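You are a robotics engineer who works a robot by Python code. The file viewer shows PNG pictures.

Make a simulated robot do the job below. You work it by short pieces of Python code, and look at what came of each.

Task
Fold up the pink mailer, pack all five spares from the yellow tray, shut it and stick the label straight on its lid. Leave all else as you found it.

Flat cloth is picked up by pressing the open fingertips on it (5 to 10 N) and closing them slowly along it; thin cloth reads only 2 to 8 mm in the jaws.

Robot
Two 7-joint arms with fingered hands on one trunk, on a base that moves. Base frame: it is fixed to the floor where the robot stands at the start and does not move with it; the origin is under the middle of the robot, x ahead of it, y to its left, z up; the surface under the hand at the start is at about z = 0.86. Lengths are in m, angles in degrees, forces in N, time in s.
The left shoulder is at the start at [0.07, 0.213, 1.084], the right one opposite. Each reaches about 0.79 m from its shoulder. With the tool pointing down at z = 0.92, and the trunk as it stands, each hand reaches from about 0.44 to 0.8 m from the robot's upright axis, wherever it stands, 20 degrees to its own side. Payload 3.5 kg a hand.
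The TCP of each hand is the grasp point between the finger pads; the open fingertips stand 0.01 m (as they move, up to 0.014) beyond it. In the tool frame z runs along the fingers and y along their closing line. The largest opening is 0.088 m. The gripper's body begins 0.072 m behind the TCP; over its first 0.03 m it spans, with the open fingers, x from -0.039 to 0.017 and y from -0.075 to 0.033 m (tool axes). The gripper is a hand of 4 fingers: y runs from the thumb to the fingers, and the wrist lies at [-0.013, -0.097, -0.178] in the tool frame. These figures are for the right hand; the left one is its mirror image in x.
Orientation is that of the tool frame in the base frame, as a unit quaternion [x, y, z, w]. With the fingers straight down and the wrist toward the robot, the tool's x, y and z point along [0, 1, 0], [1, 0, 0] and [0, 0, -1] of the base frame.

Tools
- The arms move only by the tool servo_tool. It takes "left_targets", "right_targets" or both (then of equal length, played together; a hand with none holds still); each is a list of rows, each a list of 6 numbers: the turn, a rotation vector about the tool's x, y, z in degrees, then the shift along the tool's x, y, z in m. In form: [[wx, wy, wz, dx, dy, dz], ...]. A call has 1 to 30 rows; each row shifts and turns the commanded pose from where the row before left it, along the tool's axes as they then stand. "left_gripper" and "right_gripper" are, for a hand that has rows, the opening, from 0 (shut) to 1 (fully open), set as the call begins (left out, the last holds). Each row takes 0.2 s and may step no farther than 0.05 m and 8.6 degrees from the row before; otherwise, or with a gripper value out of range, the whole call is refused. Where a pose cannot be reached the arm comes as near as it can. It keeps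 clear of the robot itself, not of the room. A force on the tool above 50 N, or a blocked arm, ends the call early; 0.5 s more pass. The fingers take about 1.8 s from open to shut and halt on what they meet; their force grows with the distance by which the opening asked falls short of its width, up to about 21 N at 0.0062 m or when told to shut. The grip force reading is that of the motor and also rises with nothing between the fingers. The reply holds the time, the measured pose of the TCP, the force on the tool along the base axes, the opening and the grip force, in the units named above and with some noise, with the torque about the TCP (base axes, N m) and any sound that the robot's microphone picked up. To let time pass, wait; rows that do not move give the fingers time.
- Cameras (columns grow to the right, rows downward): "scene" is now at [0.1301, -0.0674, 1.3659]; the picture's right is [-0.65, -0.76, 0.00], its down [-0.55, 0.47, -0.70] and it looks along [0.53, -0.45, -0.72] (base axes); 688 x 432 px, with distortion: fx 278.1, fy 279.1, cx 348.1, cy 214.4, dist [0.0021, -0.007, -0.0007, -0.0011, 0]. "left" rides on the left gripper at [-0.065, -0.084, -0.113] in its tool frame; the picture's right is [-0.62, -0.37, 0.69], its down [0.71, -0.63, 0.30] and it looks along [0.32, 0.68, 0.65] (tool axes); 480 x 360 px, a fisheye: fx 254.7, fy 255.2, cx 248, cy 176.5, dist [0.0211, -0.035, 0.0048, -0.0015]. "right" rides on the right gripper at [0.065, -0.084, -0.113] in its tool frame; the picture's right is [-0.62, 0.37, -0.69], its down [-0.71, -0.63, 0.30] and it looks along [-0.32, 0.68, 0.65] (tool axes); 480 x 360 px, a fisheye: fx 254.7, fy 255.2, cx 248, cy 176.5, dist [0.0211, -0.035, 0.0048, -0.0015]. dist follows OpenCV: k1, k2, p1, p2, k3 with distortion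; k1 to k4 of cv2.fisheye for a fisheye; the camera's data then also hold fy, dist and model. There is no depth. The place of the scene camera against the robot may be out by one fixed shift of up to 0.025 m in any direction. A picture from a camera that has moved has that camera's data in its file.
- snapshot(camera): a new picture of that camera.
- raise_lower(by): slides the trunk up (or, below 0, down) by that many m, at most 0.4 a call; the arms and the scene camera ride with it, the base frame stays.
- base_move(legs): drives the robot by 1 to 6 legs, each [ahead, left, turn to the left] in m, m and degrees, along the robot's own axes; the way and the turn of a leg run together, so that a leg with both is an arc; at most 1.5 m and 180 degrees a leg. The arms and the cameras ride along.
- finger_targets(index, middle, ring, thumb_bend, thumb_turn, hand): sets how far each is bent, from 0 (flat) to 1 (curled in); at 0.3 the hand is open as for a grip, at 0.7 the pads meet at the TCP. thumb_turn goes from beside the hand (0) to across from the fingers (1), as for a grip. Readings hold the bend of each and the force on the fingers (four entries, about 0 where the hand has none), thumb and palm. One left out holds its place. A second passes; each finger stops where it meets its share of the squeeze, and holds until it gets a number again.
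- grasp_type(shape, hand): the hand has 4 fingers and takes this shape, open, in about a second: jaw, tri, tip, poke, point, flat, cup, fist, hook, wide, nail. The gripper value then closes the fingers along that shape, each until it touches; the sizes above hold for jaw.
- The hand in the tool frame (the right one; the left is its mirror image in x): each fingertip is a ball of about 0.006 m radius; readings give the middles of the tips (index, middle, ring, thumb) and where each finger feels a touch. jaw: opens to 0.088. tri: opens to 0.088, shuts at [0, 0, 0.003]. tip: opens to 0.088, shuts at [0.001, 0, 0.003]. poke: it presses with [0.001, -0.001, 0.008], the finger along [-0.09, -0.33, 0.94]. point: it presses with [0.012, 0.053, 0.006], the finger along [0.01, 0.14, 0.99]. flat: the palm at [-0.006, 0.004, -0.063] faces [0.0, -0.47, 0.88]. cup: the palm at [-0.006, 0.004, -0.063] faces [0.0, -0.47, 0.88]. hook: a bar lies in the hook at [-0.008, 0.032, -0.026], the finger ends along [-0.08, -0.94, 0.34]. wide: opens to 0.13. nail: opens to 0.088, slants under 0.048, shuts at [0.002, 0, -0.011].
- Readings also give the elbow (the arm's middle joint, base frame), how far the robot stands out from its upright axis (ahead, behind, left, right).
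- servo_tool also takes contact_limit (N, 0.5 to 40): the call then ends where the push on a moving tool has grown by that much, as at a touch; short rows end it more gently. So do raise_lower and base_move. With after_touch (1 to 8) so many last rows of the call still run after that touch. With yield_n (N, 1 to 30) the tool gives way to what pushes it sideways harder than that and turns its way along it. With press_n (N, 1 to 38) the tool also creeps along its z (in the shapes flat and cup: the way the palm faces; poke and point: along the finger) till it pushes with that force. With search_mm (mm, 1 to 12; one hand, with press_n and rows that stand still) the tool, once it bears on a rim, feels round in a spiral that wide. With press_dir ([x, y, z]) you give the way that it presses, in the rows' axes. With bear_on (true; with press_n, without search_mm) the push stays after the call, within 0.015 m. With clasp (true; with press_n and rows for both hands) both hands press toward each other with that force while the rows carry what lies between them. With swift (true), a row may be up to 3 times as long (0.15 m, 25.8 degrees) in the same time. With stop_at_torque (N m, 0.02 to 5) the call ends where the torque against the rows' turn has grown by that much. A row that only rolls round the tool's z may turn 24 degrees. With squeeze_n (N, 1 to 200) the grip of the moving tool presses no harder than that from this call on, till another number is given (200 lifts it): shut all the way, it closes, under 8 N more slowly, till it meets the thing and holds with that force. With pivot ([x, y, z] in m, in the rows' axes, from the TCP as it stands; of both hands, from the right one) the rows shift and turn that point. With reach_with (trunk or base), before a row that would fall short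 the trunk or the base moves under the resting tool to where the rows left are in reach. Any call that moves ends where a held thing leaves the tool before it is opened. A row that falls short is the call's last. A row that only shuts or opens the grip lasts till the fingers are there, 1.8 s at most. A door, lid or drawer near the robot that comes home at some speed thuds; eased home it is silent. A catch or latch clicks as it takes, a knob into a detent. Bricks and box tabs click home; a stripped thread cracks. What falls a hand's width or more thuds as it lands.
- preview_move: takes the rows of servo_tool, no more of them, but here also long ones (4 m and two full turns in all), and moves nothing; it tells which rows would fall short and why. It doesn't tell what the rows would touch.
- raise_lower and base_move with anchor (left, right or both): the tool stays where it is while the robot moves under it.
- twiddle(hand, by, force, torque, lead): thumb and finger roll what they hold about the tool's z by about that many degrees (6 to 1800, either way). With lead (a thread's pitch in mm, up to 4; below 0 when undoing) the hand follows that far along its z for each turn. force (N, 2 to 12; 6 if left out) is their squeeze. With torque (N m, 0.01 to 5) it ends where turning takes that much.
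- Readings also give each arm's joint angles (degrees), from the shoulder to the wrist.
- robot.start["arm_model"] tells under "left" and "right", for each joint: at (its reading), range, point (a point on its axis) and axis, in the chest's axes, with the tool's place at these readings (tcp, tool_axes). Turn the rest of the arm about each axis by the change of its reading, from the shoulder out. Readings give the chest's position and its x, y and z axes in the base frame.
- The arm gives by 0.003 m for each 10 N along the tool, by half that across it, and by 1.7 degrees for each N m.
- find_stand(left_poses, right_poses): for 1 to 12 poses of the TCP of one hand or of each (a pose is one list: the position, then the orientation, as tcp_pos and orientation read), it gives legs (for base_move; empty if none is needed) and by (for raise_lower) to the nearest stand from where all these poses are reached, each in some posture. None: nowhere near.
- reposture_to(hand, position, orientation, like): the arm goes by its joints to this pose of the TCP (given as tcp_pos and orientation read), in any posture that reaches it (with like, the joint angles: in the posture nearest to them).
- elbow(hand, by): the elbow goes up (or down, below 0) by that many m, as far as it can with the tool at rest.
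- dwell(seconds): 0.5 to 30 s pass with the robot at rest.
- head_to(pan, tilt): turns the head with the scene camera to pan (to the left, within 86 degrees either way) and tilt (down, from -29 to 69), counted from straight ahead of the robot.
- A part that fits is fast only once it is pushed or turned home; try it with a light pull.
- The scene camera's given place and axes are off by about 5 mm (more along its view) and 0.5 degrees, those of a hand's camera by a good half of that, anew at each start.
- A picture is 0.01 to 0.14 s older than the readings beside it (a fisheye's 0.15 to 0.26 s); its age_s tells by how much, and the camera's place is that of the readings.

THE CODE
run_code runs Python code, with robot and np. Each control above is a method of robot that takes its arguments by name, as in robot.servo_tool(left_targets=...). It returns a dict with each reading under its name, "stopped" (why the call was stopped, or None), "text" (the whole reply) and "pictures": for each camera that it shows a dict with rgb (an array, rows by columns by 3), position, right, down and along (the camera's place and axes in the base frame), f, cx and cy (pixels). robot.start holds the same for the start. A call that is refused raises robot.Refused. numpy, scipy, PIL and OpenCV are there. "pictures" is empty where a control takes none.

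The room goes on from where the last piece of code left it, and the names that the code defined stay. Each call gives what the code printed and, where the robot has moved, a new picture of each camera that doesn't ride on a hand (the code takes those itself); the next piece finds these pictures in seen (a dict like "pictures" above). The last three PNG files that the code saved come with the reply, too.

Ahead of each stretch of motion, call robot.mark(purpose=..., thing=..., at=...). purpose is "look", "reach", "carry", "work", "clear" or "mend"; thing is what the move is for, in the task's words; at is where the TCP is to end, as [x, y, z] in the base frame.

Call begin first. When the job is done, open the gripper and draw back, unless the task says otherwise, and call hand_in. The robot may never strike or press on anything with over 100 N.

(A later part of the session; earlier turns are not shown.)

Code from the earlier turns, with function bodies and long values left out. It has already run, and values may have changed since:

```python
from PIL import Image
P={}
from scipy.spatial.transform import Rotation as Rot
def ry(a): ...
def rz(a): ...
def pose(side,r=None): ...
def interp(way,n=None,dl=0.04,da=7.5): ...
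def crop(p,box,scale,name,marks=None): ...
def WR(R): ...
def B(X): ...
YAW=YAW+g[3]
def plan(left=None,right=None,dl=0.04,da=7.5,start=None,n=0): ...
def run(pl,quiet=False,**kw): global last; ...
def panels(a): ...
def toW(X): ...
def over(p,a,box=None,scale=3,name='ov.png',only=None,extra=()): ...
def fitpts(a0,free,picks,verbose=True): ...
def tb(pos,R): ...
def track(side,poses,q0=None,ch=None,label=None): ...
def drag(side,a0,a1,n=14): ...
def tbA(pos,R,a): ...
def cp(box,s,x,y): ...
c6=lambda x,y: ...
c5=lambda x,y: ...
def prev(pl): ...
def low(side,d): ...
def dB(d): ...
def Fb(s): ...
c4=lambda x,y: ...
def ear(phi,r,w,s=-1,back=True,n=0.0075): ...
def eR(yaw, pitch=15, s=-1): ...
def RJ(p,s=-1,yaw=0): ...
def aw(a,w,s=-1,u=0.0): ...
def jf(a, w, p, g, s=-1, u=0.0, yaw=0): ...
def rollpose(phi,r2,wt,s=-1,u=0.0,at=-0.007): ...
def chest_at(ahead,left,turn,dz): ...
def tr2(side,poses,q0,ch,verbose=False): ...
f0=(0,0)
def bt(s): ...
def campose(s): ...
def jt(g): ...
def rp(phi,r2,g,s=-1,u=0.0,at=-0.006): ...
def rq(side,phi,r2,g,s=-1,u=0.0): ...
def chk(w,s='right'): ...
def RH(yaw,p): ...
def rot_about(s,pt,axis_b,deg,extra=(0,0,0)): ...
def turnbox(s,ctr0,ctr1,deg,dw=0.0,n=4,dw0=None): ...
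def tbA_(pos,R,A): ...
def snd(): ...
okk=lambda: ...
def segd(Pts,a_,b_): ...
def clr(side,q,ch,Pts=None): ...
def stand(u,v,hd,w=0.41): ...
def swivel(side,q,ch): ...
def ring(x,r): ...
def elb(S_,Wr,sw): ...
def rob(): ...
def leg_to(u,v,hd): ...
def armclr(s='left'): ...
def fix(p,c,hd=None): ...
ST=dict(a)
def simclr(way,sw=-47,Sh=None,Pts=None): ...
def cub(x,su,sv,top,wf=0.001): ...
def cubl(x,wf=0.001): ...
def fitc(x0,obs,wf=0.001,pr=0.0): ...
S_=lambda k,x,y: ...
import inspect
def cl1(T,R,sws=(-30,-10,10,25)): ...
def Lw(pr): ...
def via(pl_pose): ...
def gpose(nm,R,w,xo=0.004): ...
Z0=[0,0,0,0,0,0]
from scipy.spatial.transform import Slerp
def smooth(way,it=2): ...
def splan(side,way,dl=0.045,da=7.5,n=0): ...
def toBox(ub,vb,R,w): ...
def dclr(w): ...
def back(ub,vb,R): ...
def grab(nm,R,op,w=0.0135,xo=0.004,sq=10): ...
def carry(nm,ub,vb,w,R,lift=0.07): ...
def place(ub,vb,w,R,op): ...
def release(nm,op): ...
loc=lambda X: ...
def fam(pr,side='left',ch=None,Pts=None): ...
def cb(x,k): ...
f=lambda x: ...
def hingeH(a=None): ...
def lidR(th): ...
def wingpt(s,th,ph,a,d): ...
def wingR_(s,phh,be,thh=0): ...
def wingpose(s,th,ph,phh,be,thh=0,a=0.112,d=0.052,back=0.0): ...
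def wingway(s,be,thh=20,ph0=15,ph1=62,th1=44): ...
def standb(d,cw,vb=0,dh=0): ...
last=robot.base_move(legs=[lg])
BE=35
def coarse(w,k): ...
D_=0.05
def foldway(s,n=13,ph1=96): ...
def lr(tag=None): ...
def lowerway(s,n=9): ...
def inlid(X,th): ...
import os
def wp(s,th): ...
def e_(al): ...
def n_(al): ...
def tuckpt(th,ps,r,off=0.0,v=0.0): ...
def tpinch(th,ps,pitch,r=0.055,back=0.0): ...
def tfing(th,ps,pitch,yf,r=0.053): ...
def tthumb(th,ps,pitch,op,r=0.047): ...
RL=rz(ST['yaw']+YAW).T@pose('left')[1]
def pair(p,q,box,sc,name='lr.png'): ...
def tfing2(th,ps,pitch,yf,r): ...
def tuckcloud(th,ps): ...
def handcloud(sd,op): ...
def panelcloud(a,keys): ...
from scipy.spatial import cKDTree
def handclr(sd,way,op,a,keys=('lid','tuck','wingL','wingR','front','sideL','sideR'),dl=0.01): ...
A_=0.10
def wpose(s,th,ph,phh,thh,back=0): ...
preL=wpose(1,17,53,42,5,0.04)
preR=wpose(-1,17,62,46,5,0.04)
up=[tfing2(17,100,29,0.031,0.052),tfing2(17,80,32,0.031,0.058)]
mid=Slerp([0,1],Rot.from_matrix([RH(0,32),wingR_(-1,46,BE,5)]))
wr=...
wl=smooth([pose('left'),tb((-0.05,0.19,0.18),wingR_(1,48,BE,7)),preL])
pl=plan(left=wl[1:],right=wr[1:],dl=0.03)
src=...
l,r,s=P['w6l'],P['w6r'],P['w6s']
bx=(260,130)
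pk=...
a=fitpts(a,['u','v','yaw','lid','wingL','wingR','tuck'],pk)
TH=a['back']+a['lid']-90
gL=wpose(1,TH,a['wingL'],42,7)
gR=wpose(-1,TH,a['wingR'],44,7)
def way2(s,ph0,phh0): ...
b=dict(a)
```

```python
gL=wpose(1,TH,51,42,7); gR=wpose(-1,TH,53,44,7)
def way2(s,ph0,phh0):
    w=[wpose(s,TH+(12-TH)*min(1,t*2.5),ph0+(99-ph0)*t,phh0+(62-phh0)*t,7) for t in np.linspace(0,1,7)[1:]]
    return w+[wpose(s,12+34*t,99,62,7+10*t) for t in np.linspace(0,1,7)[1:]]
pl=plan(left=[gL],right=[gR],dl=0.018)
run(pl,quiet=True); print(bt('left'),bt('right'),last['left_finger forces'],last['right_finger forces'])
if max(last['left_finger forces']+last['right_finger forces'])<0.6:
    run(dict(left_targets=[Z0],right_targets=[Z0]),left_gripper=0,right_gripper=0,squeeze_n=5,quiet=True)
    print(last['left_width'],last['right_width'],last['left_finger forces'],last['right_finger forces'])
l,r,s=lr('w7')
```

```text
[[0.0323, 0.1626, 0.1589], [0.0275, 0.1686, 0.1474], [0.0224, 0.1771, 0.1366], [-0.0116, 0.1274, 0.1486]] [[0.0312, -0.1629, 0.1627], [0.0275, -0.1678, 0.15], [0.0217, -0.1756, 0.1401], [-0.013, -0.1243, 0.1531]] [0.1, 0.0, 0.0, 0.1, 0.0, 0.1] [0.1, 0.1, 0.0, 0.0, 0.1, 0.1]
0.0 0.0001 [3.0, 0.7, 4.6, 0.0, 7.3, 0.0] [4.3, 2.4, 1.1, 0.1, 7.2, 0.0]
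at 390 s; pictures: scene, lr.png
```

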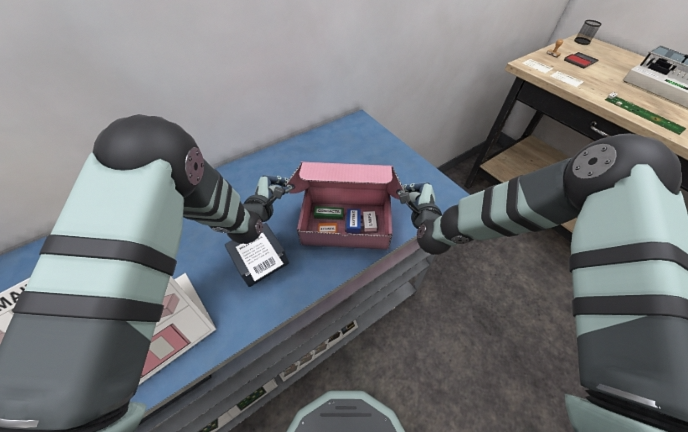

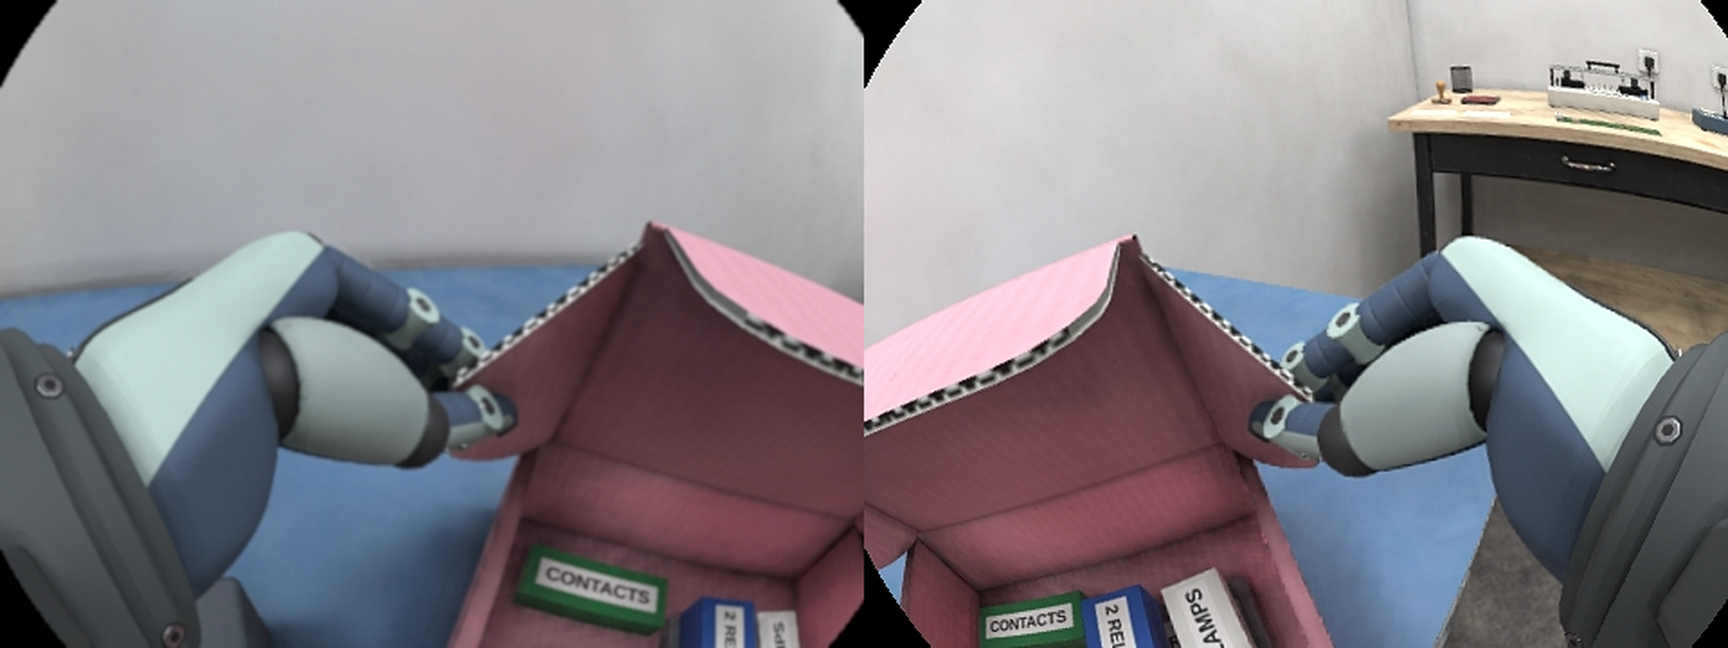

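```python
WL,WR_=way2(1,51,42),way2(-1,53,44)
pl=plan(left=WL,right=WR_,n=14,start={'left':gL,'right':gR})
robot.mark(purpose='work',thing='lid of the mailer, wings inside',at=WL[-1][0].tolist())
if prev(pl): run(pl)
print(bt('left'),bt('right'),last['left_wrist_torque'],last['right_wrist_torque']); armclr()
l,r,s=lr('w8')
a=dict(ST); a.update(wingL=96,wingR=96,lid=45.3,tuck=64)
over(l,a,scale=2,name='cl.png',only=['front','lid','tuck','wingL','wingR','inL']); over(r,a,scale=2,name='cr.png',only=['front','lid','tuck','wingL','wingR','inR'])
Image.fromarray(np.hstack([np.array(Image.open('cl.png')),np.array(Image.open('cr.png'))])).save('lr.png'); os.remove('cl.png'); os.remove('cr.png')
over(s,a,box=(260,150,440,290),scale=7,name='ov.png',only=['front','lid','tuck','wingL','wingR'])
```

```text
14 rows: ['every row is in reach']
t 393.6 stopped: None
  left tcpB [0.0771 0.2073 0.1099] F_B [2.6 2.2 1.1] w 0.0 ff [6.8, 0.4, 0.1, 0.0, 5.7, 0.0] q [89  4 39 88 61 78 93]
     tips [[0.0893, 0.205, 0.1151], [0.0828, 0.21, 0.1016], [0.076, 0.2169, 0.0894], [0.0744, 0.2028, 0.1078]]
  right tcpB [-0.0624  0.0364  0.1133] F_B [-3.8 -2.7  3.7] w 0.0001 ff [11.7, 1.2, 0.0, 0.0, 10.3, 0.1] q [78 16 62 90 52 91 66]
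     tips [[-0.0579, 0.0301, 0.1175], [-0.0629, 0.0316, 0.1039], [-0.0693, 0.0373, 0.0914], [-0.0578, 0.0458, 0.1075]]
  ! left joints allow a turn about the tool's z of: [180.0, -230.0]
  ! right joints allow a turn about the tool's z of: [230.0, -160.0]
  ! stops so far: 1, the hardest at 52 N
[[-0.0161, 0.1162, 0.1151], [-0.0242, 0.1159, 0.1016], [-0.0338, 0.1169, 0.0894], [-0.0261, 0.105, 0.1078]] [[-0.0187, -0.1125, 0.1175], [-0.0235, -0.1144, 0.1039], [-0.0321, -0.1141, 0.0914], [-0.0286, -0.1002, 0.1075]] [-0.08, -0.03, 0.09] [-0.12, -0.11, -0.22]
rob [ -0.483   0.479 -36.303] chest w 0.41 elbow [-0.061  0.439  0.384] swivel -32 clear [0.178 0.182 0.197 0.252]
at 394 s; pictures: scene, lr.png, ov.png
```

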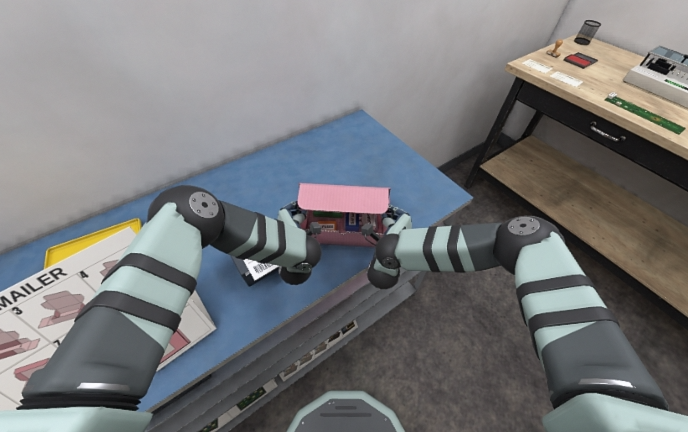

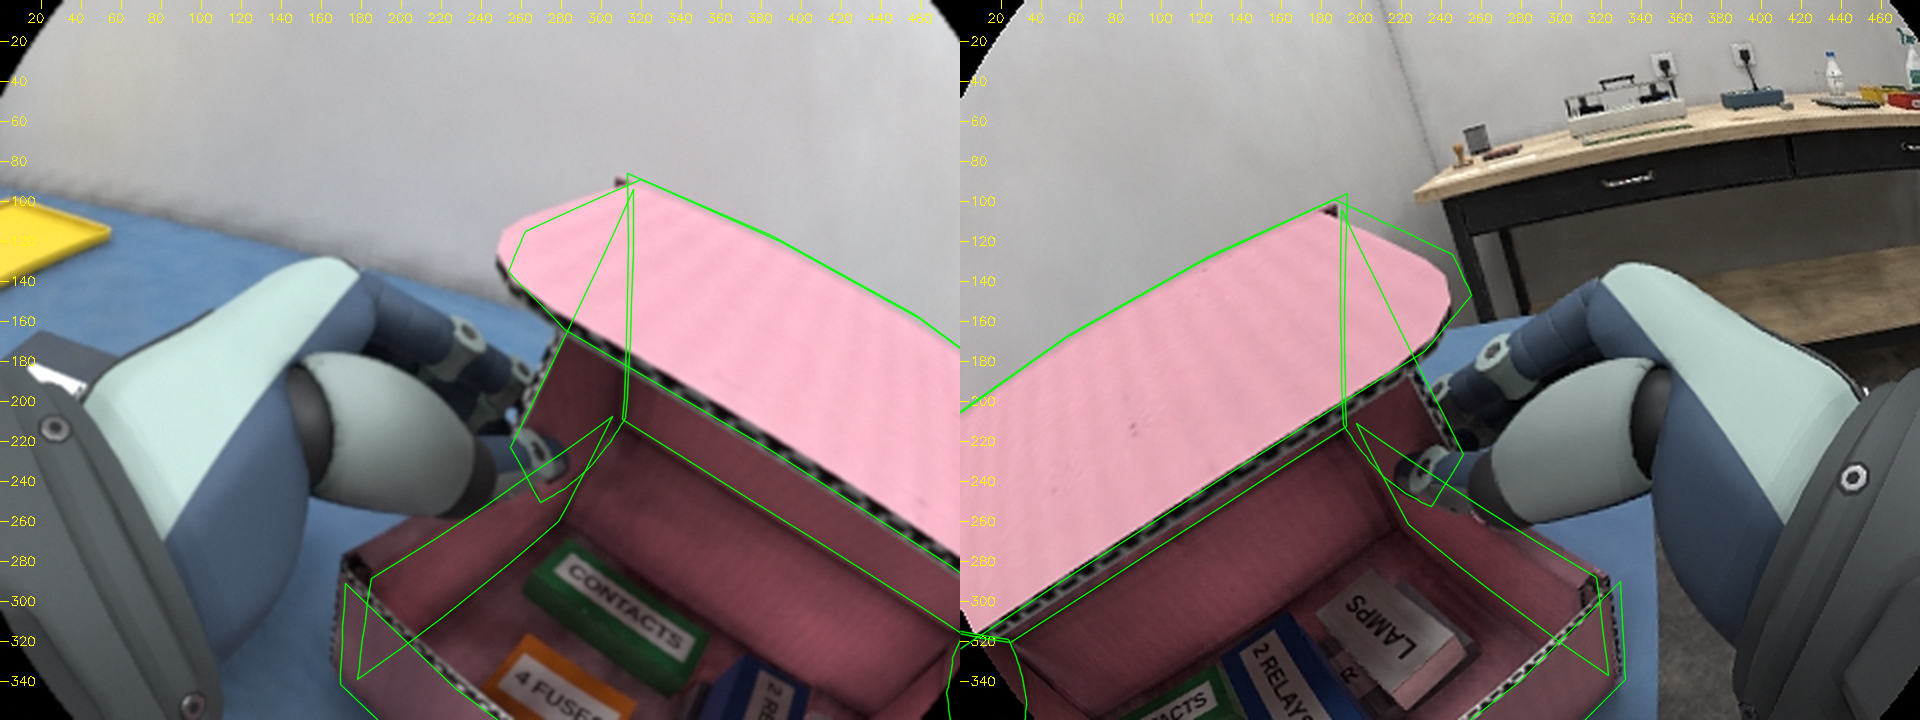

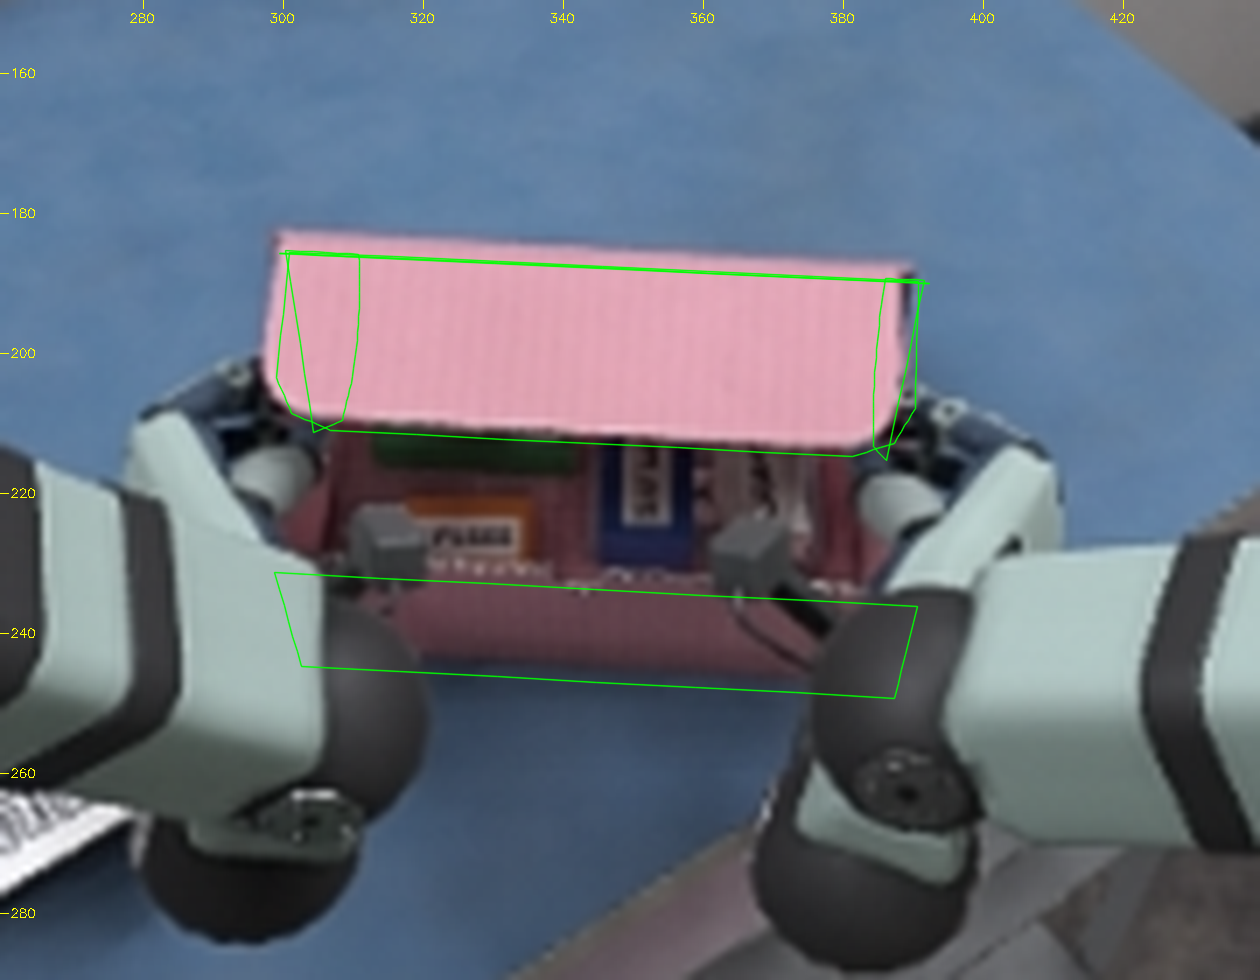

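```python
pk=[(l,k,j,cp(f0,2,x,y)) for k,j,x,y in [('lid',2,615,181),('front',2,346,568)]]+[(r,k,j,cp(f0,2,x,y)) for k,j,x,y in [('lid',1,378,207),('front',1,645,586)]]
pk+=[(s,k,j,cp((260,150),7,x,y)) for k,j,x,y in [('lid',2,274,232),('lid',1,916,266),('tuck',4,325,420),('tuck',3,850,446)]]
a=fitpts(a,['u','v','yaw','lid','tuck'],pk); TH=a['back']+a['lid']-90; print('theta',TH)
holdL=WL[-1]; holdR=WR_[-1]
ST.update(a); print(bt('left'),bt('right'))
VT=-0.055
def mould(th,ps,op,r=0.046,gap=0.0,vt=None):
    # thumb on the tuck, fingertips on the lid's outer face
    vt=VT if vt is None else vt
    T=tuckpt(th,ps,r,0.0075,vt); L=0.012+op
    dd=0.0075+gap-(T-hingeH())@n_(th); al=np.degrees(np.arcsin(np.clip(dd/L,-1,1)))
    pitch=180-th-al; R=RH(0,pitch)
    return tb(T-R@[0,-(0.006+op/2),0.003],R),pitch,((T+R[:,1]*L)-hingeH())@e_(th)
for th,ps,op in [(TH,55,0.06),(TH,65,0.06),(45,85,0.06),(48,112,0.06),(48,112,0.05),(69,112,0.05),(69,112,0.06)]: print(th,ps,op,mould(th,ps,op)[1:])
m0=mould(TH,58,0.06,gap=0.004)[0]
hov=(m0[0]+[0,0,0.03],m0[1])
RR=rz(ST['yaw']+YAW).T@pose('right')[1]; Rm=rz(ST['yaw']+YAW).T@m0[1]; mid=Slerp([0,1],Rot.from_matrix([RR,Rm]))
pR,RRw=pose('right')
wr=smooth([(pR,RRw),(pR-RRw[:,2]*0.04,RRw),tb((-0.075,-0.185,0.17),mid(0.3).as_matrix()),tb((-0.05,-0.15,0.245),mid(0.8).as_matrix()),(hov[0]+[0,0,0.015],hov[1]),hov])
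b=dict(a); b.update(wingR=88)
handclr('right',wr,0.035,b); handclr('right',wr[8:]+[m0],0.06,b)
HL=handcloud('left',0.002); XL=pose('left')[0]+HL[:,:3]@pose('left')[1].T; HR=handcloud('right',0.06)
print([round(float((np.linalg.norm((p_+HR[:,:3]@R_.T)[:,None]-XL[None],axis=2)-HR[:,3:]-HL[:,3][None]).min()),3) for p_,R_ in interp(wr+[m0],dl=0.04,da=15)])
prev(plan(right=wr[1:]+[m0],dl=0.04))
```

```text
{'u': 0.0325, 'v': 0.1055, 'yaw': -39.6851, 'front': 86.8404, 'efL': 90, 'efR': 90, 'back': 87.6757, 'ebL': 90, 'lid': 46.5854, 'ebR': 90, 'wingR': 96, 'sideR': 90, 'inR': 180, 'w': 0.0, 'sideL': 90, 'inL': 180, 'wingL': 96, 'tuck': 54.4992} res [-0.2, -1.6, 0.7, 0.2, 0.2, -0.2, -0.2, -0.3, -0.4, 3.2, 0.3, 3.0, -1.2, -0.1, -1.0, 0.2]
theta 44.2611
[[-0.0199, 0.1128, 0.1151], [-0.028, 0.1125, 0.1016], [-0.0377, 0.1135, 0.0894], [-0.0299, 0.1016, 0.1078]] [[-0.0214, -0.1158, 0.1175], [-0.0262, -0.1177, 0.1039], [-0.0348, -0.1175, 0.0914], [-0.0314, -0.1036, 0.1075]]
44.2611 55 0.06 (np.float64(101.14429325805098), np.float64(0.12925848964640554))
44.2611 65 0.06 (np.float64(96.00865269353011), np.float64(0.1268652676898533))
45 85 0.06 (np.float64(87.98387022401914), np.float64(0.11839156843196161))
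48 112 0.06 (np.float64(84.64581136957443), np.float64(0.09694454554546313))
48 112 0.05 (np.float64(73.3292326211317), np.float64(0.11348476599485367))
69 112 0.05 (np.float64(52.32923262113177), np.float64(0.11348476599485362))
69 112 0.06 (np.float64(63.645811369574474), np.float64(0.0969445455454631))
right {'lid': (0.021, 28, 29), 'tuck': (0.021, 28, 29), 'wingL': (0.159, 28, 29), 'wingR': (0.008, 2, 29), 'front': (0.039, 0, 29), 'sideL': (0.213, 28, 29), 'sideR': (0.022, 0, 29)}
right {'lid': (0.007, 18, 19), 'tuck': (0.001, 18, 19), 'wingL': (0.157, 18, 19), 'wingR': (0.031, 18, 19), 'front': (0.106, 18, 19), 'sideL': (0.196, 18, 19), 'sideR': (0.106, 18, 19)}
[0.096, 0.134, 0.156, 0.166, 0.17, 0.162, 0.138, 0.111, 0.082]
14 rows: ['every row is in reach']
at 394 s; pictures: scene
```

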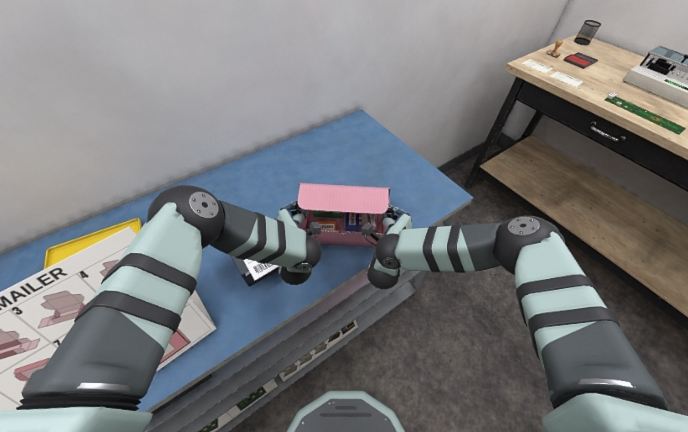

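```python
VT=-0.03
vb=WR(rz(ST['yaw']))[:,1]
holdL2=(holdL[0]+0.006*vb,holdL[1])
pl=plan(left=[holdL2],right=[(holdR[0]-0.003*vb,holdR[1])],n=2,start={'left':holdL,'right':holdR})
robot.mark(purpose='clear',thing='right lid wing of the mailer',at=holdR[0].tolist())
run(pl,right_gripper=0.032/0.088)
print(bt('left'),bt('right'))
l,r,s=lr('w9')
```

```text
t 394.5 stopped: None
  left tcpB [0.0805 0.2093 0.1081] F_B [2.9 1.8 2. ] w 0.0 ff [5.6, 0.7, 0.0, 0.1, 4.0, 0.0] q [90  4 38 88 60 78 94]
     tips [[0.0921, 0.208, 0.1135], [0.0861, 0.212, 0.0997], [0.0793, 0.2189, 0.0876], [0.0784, 0.2051, 0.1064]]
  right tcpB [-0.063  0.035  0.112] F_B [-1.  -0.6 -0.3] w 0.0001 ff [1.2, 0.0, 0.0, 0.0, 0.1, 0.1] q [78 16 61 90 52 90 66]
     tips [[-0.0577, 0.0256, 0.116], [-0.0641, 0.0282, 0.1026], [-0.0715, 0.0339, 0.0903], [-0.0589, 0.0474, 0.1066]]
  ! left joints allow a turn about the tool's z of: [190.0, -230.0]
  ! right joints allow a turn about the tool's z of: [230.0, -160.0]
  ! stops so far: 1, the hardest at 52 N
[[-0.0196, 0.117, 0.1135], [-0.0267, 0.1162, 0.0997], [-0.0364, 0.1172, 0.0876], [-0.0283, 0.106, 0.1064]] [[-0.0184, -0.1191, 0.116], [-0.0249, -0.1212, 0.1026], [-0.0343, -0.1215, 0.0903], [-0.0333, -0.1031, 0.1066]]
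at 395 s; pictures: scene, lr.png
```

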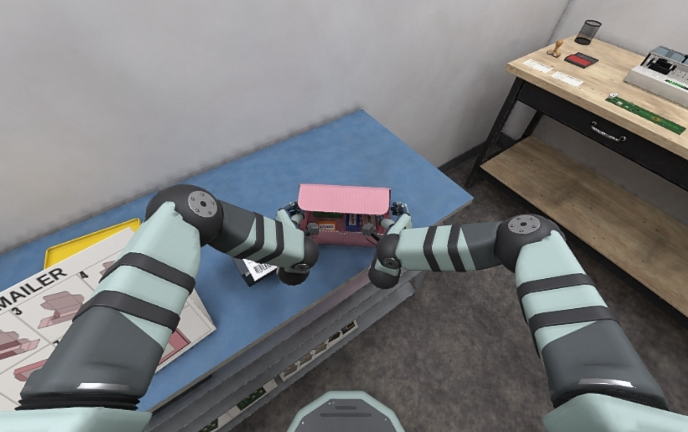

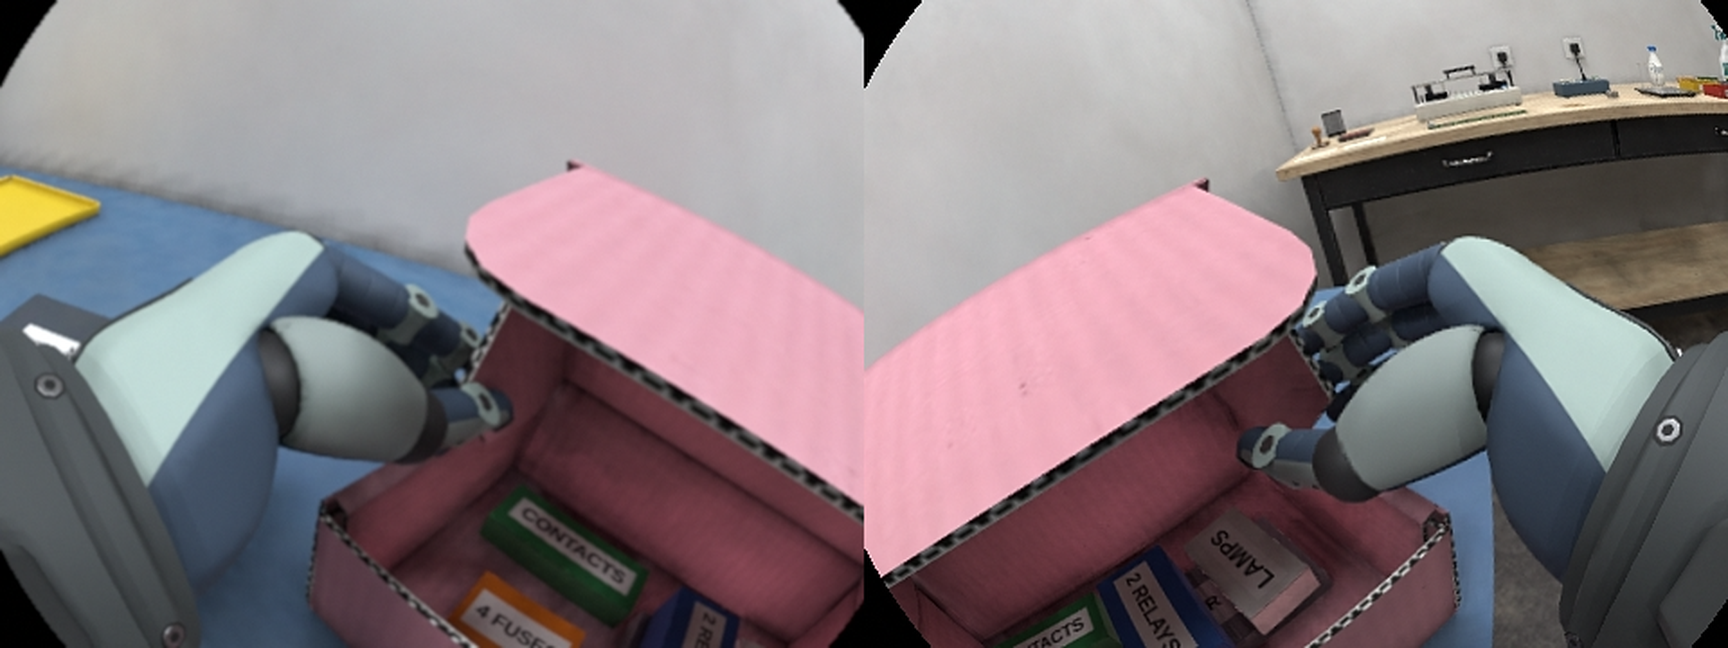

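```python
m0=mould(TH,56,0.06,gap=0.004)[0]
hov=(m0[0]+[0,0,0.02],m0[1])
pR,RRw=pose('right')
wr=smooth([(pR,RRw),(pR-RRw[:,2]*0.04,RRw),tb((-0.075,-0.185,0.17),mid(0.3).as_matrix()),tb((-0.05,-0.14,0.245),mid(0.8).as_matrix()),(hov[0]+[0,0,0.025],hov[1]),hov])
pl=plan(right=wr[1:],dl=0.04)
robot.mark(purpose='reach',thing='lid and tuck flap of the mailer',at=m0[0].tolist())
if prev(pl):
    r_=pl['right_targets']
    run(dict(right_targets=r_[:3]),right_gripper=0.032/0.088,quiet=True); print(last['stopped'],last['right_finger forces'])
    if last['stopped'] is None: run(dict(right_targets=r_[3:]),right_gripper=0.06/0.088)
print(bt('left'),bt('right'))
l,r,s=lr('k5')
over(l,ST,scale=2,name='cl.png',only=['front','lid','tuck','wingL','wingR','inL']); over(r,ST,scale=2,name='cr.png',only=['front','lid','tuck','wingL','wingR','inR'])
Image.fromarray(np.hstack([np.array(Image.open('cl.png')),np.array(Image.open('cr.png'))])).save('lr.png'); os.remove('cl.png'); os.remove('cr.png')
over(s,ST,box=(260,150,440,290),scale=7,name='ov.png',only=['front','lid','tuck','wingL','wingR'])
```

```text
14 rows: ['every row is in reach']
None [0.0, 0.0, 0.0, 0.1, 0.0, 0.1]
t 400.3 stopped: None
  left tcpB [0.0801 0.2108 0.1079] F_B [1.8 1.9 2.4] w 0.0 ff [6.3, 0.4, 0.0, 0.0, 4.0, 0.0] q [90  4 38 88 60 78 94]
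     tips [[0.0906, 0.2082, 0.113], [0.0849, 0.2142, 0.0992], [0.079, 0.2204, 0.0874], [0.0777, 0.206, 0.107]]
  right tcpB [-0.0142  0.107   0.2031] F_B [-0.8  0.1 -0.7] w 0.0596 ff [0.1, 0.0, 0.1, 0.0, 0.0, 0.0] q [128 -12  26  80  27 -16  10]
     tips [[0.0164, 0.0887, 0.1957], [0.0073, 0.0779, 0.1964], [-0.0021, 0.0664, 0.1995], [-0.0423, 0.1302, 0.2037]]
  ! right joints allow a turn about the tool's z of: [20.0, -100.0]
  ! stops so far: 1, the hardest at 52 N
[[-0.0208, 0.1161, 0.113], [-0.0291, 0.1171, 0.0992], [-0.0376, 0.1181, 0.0874], [-0.0294, 0.1062, 0.107]] [[-0.0016, -0.0232, 0.1957], [-0.0018, -0.0373, 0.1964], [-0.0017, -0.0521, 0.1995], [-0.0734, -0.0287, 0.2037]]
at 400 s; pictures: scene, lr.png, ov.png
```

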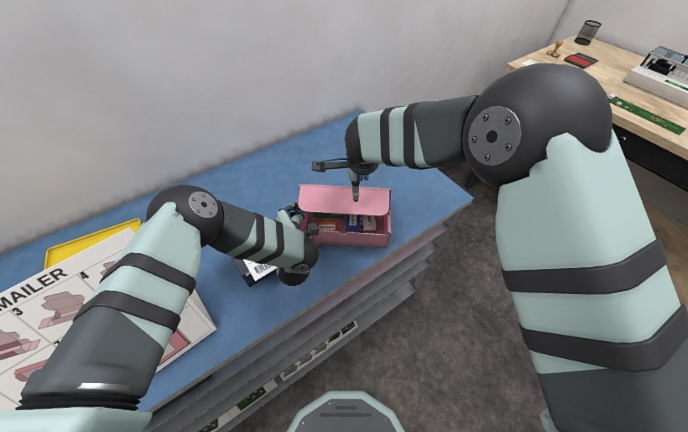

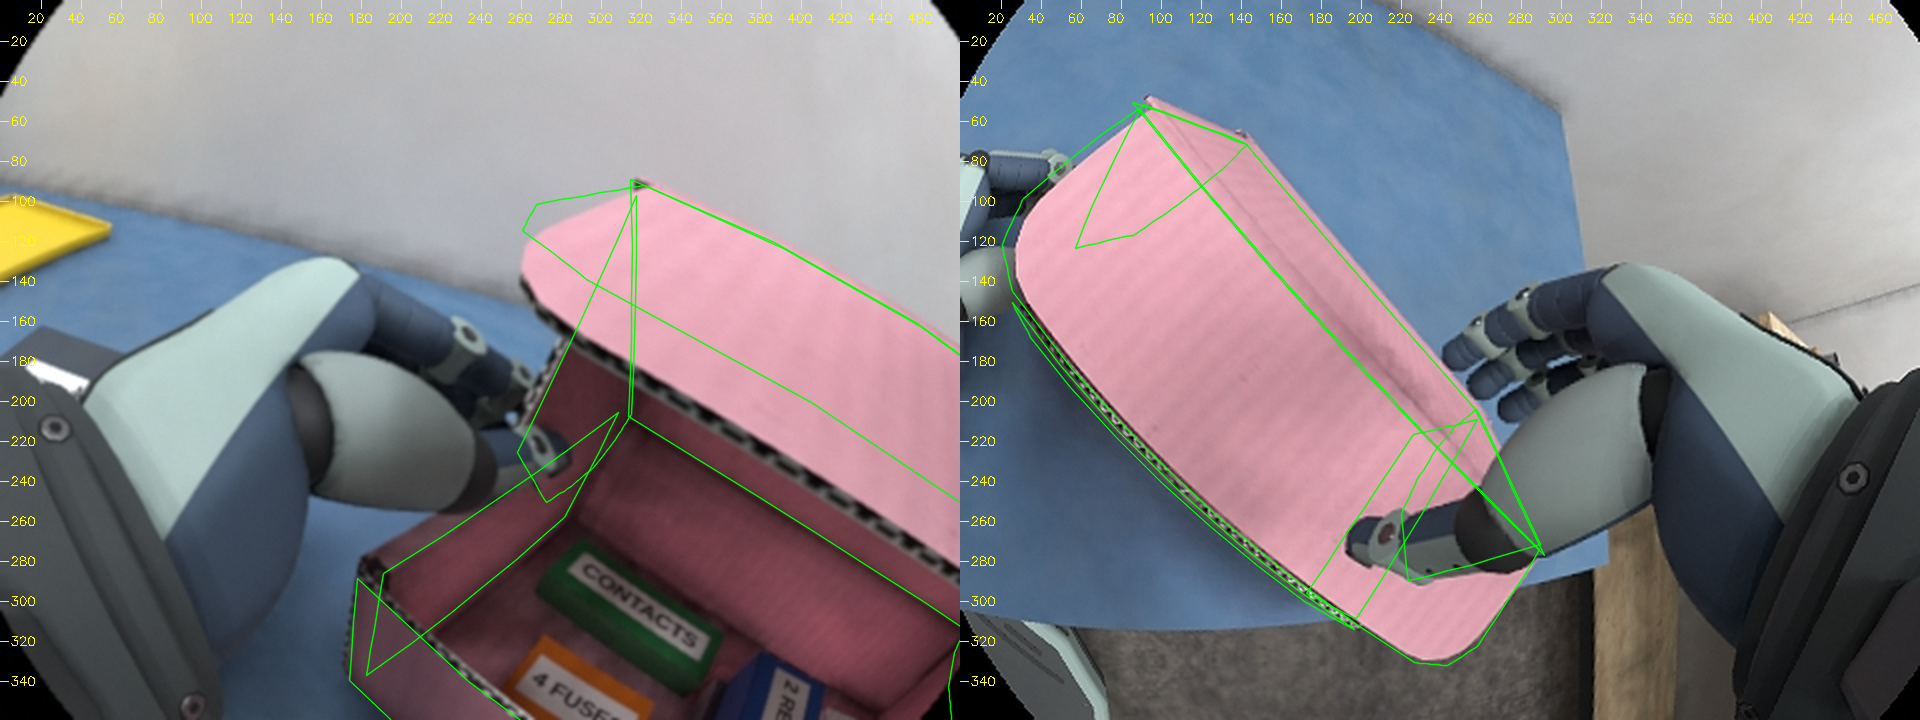

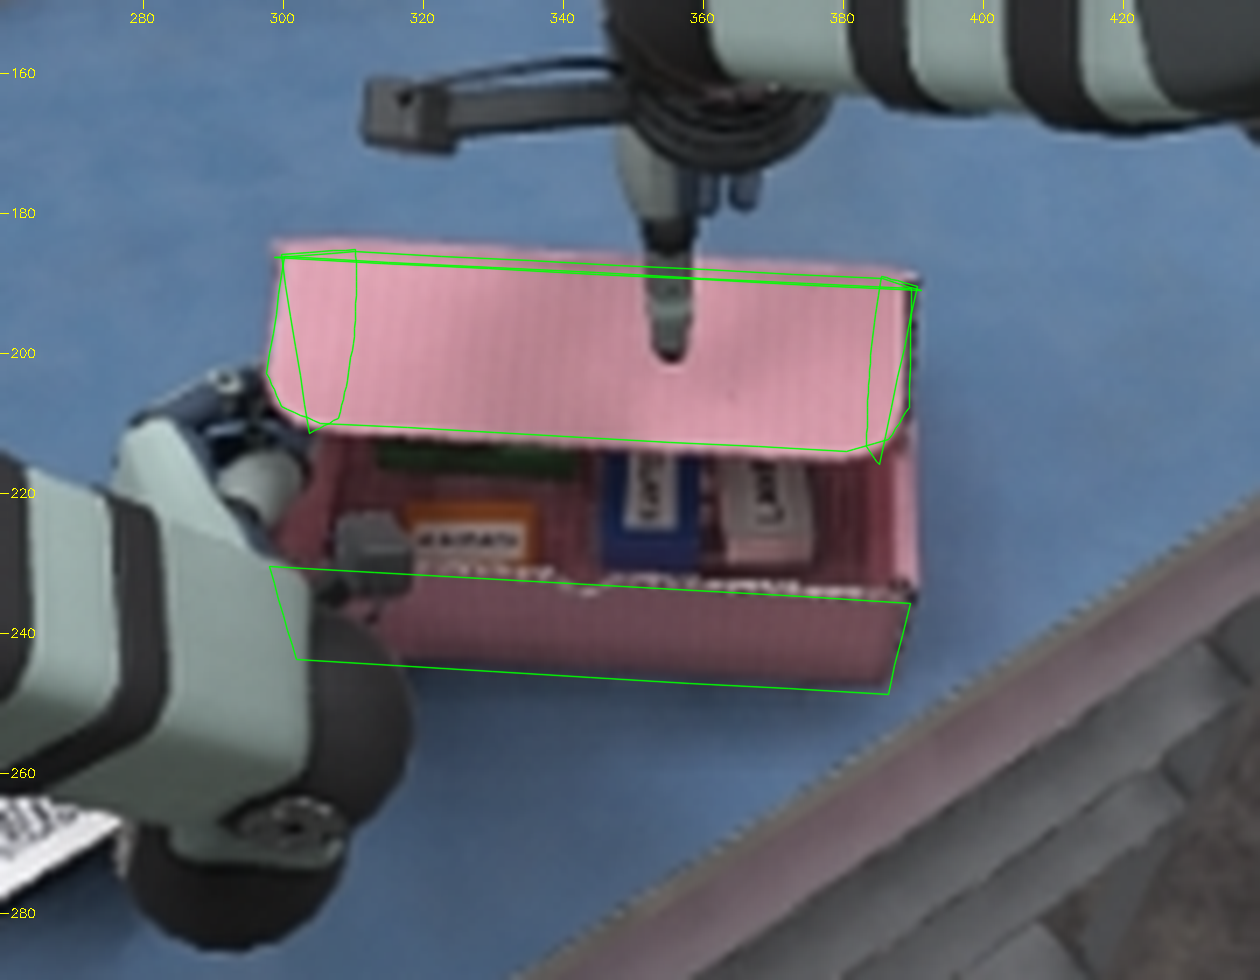

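```python
pk=[(l,k,j,cp(f0,2,x,y)) for k,j,x,y in [('lid',2,635,183),('tuck',5,522,285)]]+[(r,k,j,cp(f0,2,x,y)) for k,j,x,y in [('lid',2,187,97),('lid',3,287,137),('tuck',3,455,660)]]
pk+=[(s,k,j,cp((260,150),7,x,y)) for k,j,x,y in [('lid',2,274,244),('lid',1,920,276),('tuck',4,325,432),('tuck',3,850,457),('front',1,912,600),('sideR',0,895,684)]]
a=fitpts(dict(ST,tuck=64),['u','v','yaw','lid','tuck'],pk); TH=a['back']+a['lid']-90; print('theta',TH)
ST.update(a)
m0=mould(TH,a['tuck']-2,0.06,gap=0.0)[0]
run(plan(right=[m0],dl=0.012)); print(bt('right'))
```

```text
{'u': 0.0352, 'v': 0.1032, 'yaw': -39.405, 'front': 86.8404, 'efL': 90, 'efR': 90, 'back': 87.6757, 'ebL': 90, 'lid': 46.7748, 'ebR': 90, 'wingR': 96, 'sideR': 90, 'inR': 180, 'w': 0.0, 'sideL': 90, 'inL': 180, 'wingL': 96, 'tuck': 62.4825} res [-0.3, -0.6, 1.4, -0.3, -4.3, 1.3, 0.8, 2.2, -3.6, -8.1, 0.3, 1.2, 0.2, 1.0, 0.2, -0.5, -0.7, -0.3, -0.2, -1.0, -0.4, 0.5]
theta 44.450500000000005
t 401.1 stopped: None
  left tcpB [0.08   0.2108 0.108 ] F_B [2.3 1.  0.7] w 0.0 ff [6.1, 0.2, 0.0, 0.0, 4.1, 0.0] q [90  4 38 88 60 78 94]
     tips [[0.0905, 0.2082, 0.1131], [0.0848, 0.2143, 0.0993], [0.0788, 0.2205, 0.0875], [0.0776, 0.2061, 0.1071]]
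  right tcpB [-0.0123  0.1028  0.182 ] F_B [ 0.4 -0.  -0.3] w 0.0596 ff [0.0, 0.0, 0.1, 0.0, 0.0, 0.1] q [124 -12  25  78  26 -17  10]
     tips [[0.0181, 0.0846, 0.1737], [0.009, 0.0738, 0.1743], [-0.0003, 0.0623, 0.1774], [-0.0403, 0.1261, 0.1836]]
  ! right joints allow a turn about the tool's z of: [20.0, -100.0]
  ! stops so far: 1, the hardest at 52 N
[[-0.0014, -0.0252, 0.1737], [-0.0016, -0.0393, 0.1743], [-0.0015, -0.0541, 0.1774], [-0.0729, -0.0302, 0.1836]]
at 401 s; pictures: scene
```

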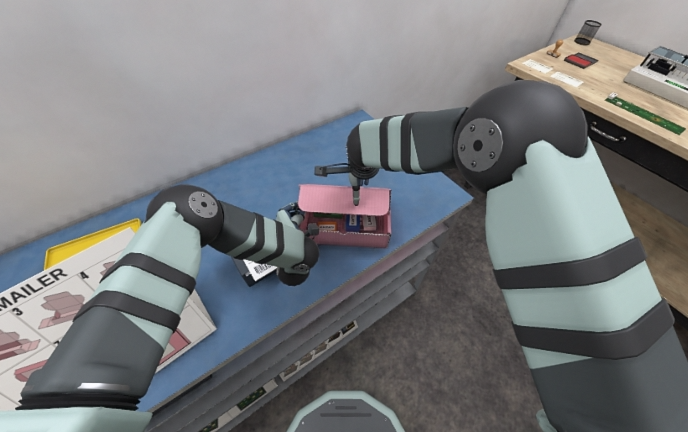

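```python
pL,RLw=pose('left')
robot.mark(purpose='clear',thing='left lid wing of the mailer',at=tb((-0.11,0.17,0.14),RL)[0].tolist())
run(dict(left_targets=[Z0]),left_gripper=0.03/0.13,quiet=True); print(last['left_width'],last['left_finger forces'],last['right_finger forces'])
pL,RLw=pose('left')
wl=smooth([(pL,RLw),(pL-RLw[:,2]*0.045,RLw),(tb((-0.11,0.17,0.14),RL)[0],RLw)])
pl=plan(left=wl[1:],dl=0.035)
if prev(pl): run(pl)
l,r,s=lr('k6')
b=dict(ST,wingL=88,wingR=88)
over(l,b,scale=2,name='cl.png',only=['front','lid','tuck','wingL','wingR','inL']); over(r,b,scale=2,name='cr.png',only=['front','lid','tuck'])
Image.fromarray(np.hstack([np.array(Image.open('cl.png')),np.array(Image.open('cr.png'))])).save('lr.png'); os.remove('cl.png'); os.remove('cr.png')
crop(s,(260,150,440,290),7,'ov.png')
```

```text
0.0298 [0.1, 0.0, 0.1, 0.0, 0.1, 0.1] [0.3, 1.0, 0.1, 0.1, 0.0, 0.0]
3 rows: ['every row is in reach']
t 404.9 stopped: None
  left tcpB [0.0576 0.3068 0.1424] F_B [-0.2  0.1  0.3] w 0.0297 ff [0.0, 0.1, 0.0, 0.0, 0.0, 0.1] q [ 87  31  52 114  65  97  82]
     tips [[0.0782, 0.3102, 0.149], [0.0782, 0.3158, 0.1357], [0.0762, 0.3238, 0.1239], [0.0391, 0.2963, 0.1381]]
  right tcpB [-0.0126  0.1028  0.1816] F_B [-0.3 -0.2  0.7] w 0.0604 ff [0.7, 0.5, 0.0, 0.0, 0.0, 0.0] q [124 -12  25  78  26 -17  10]
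     tips [[0.0178, 0.0846, 0.1733], [0.0092, 0.0741, 0.1734], [-0.0006, 0.0624, 0.1769], [-0.0406, 0.1261, 0.1832]]
  ! left joints allow a turn about the tool's z of: [40.0, -210.0]
  ! stops so far: 1, the hardest at 52 N
at 405 s; pictures: scene, lr.png, ov.png
```

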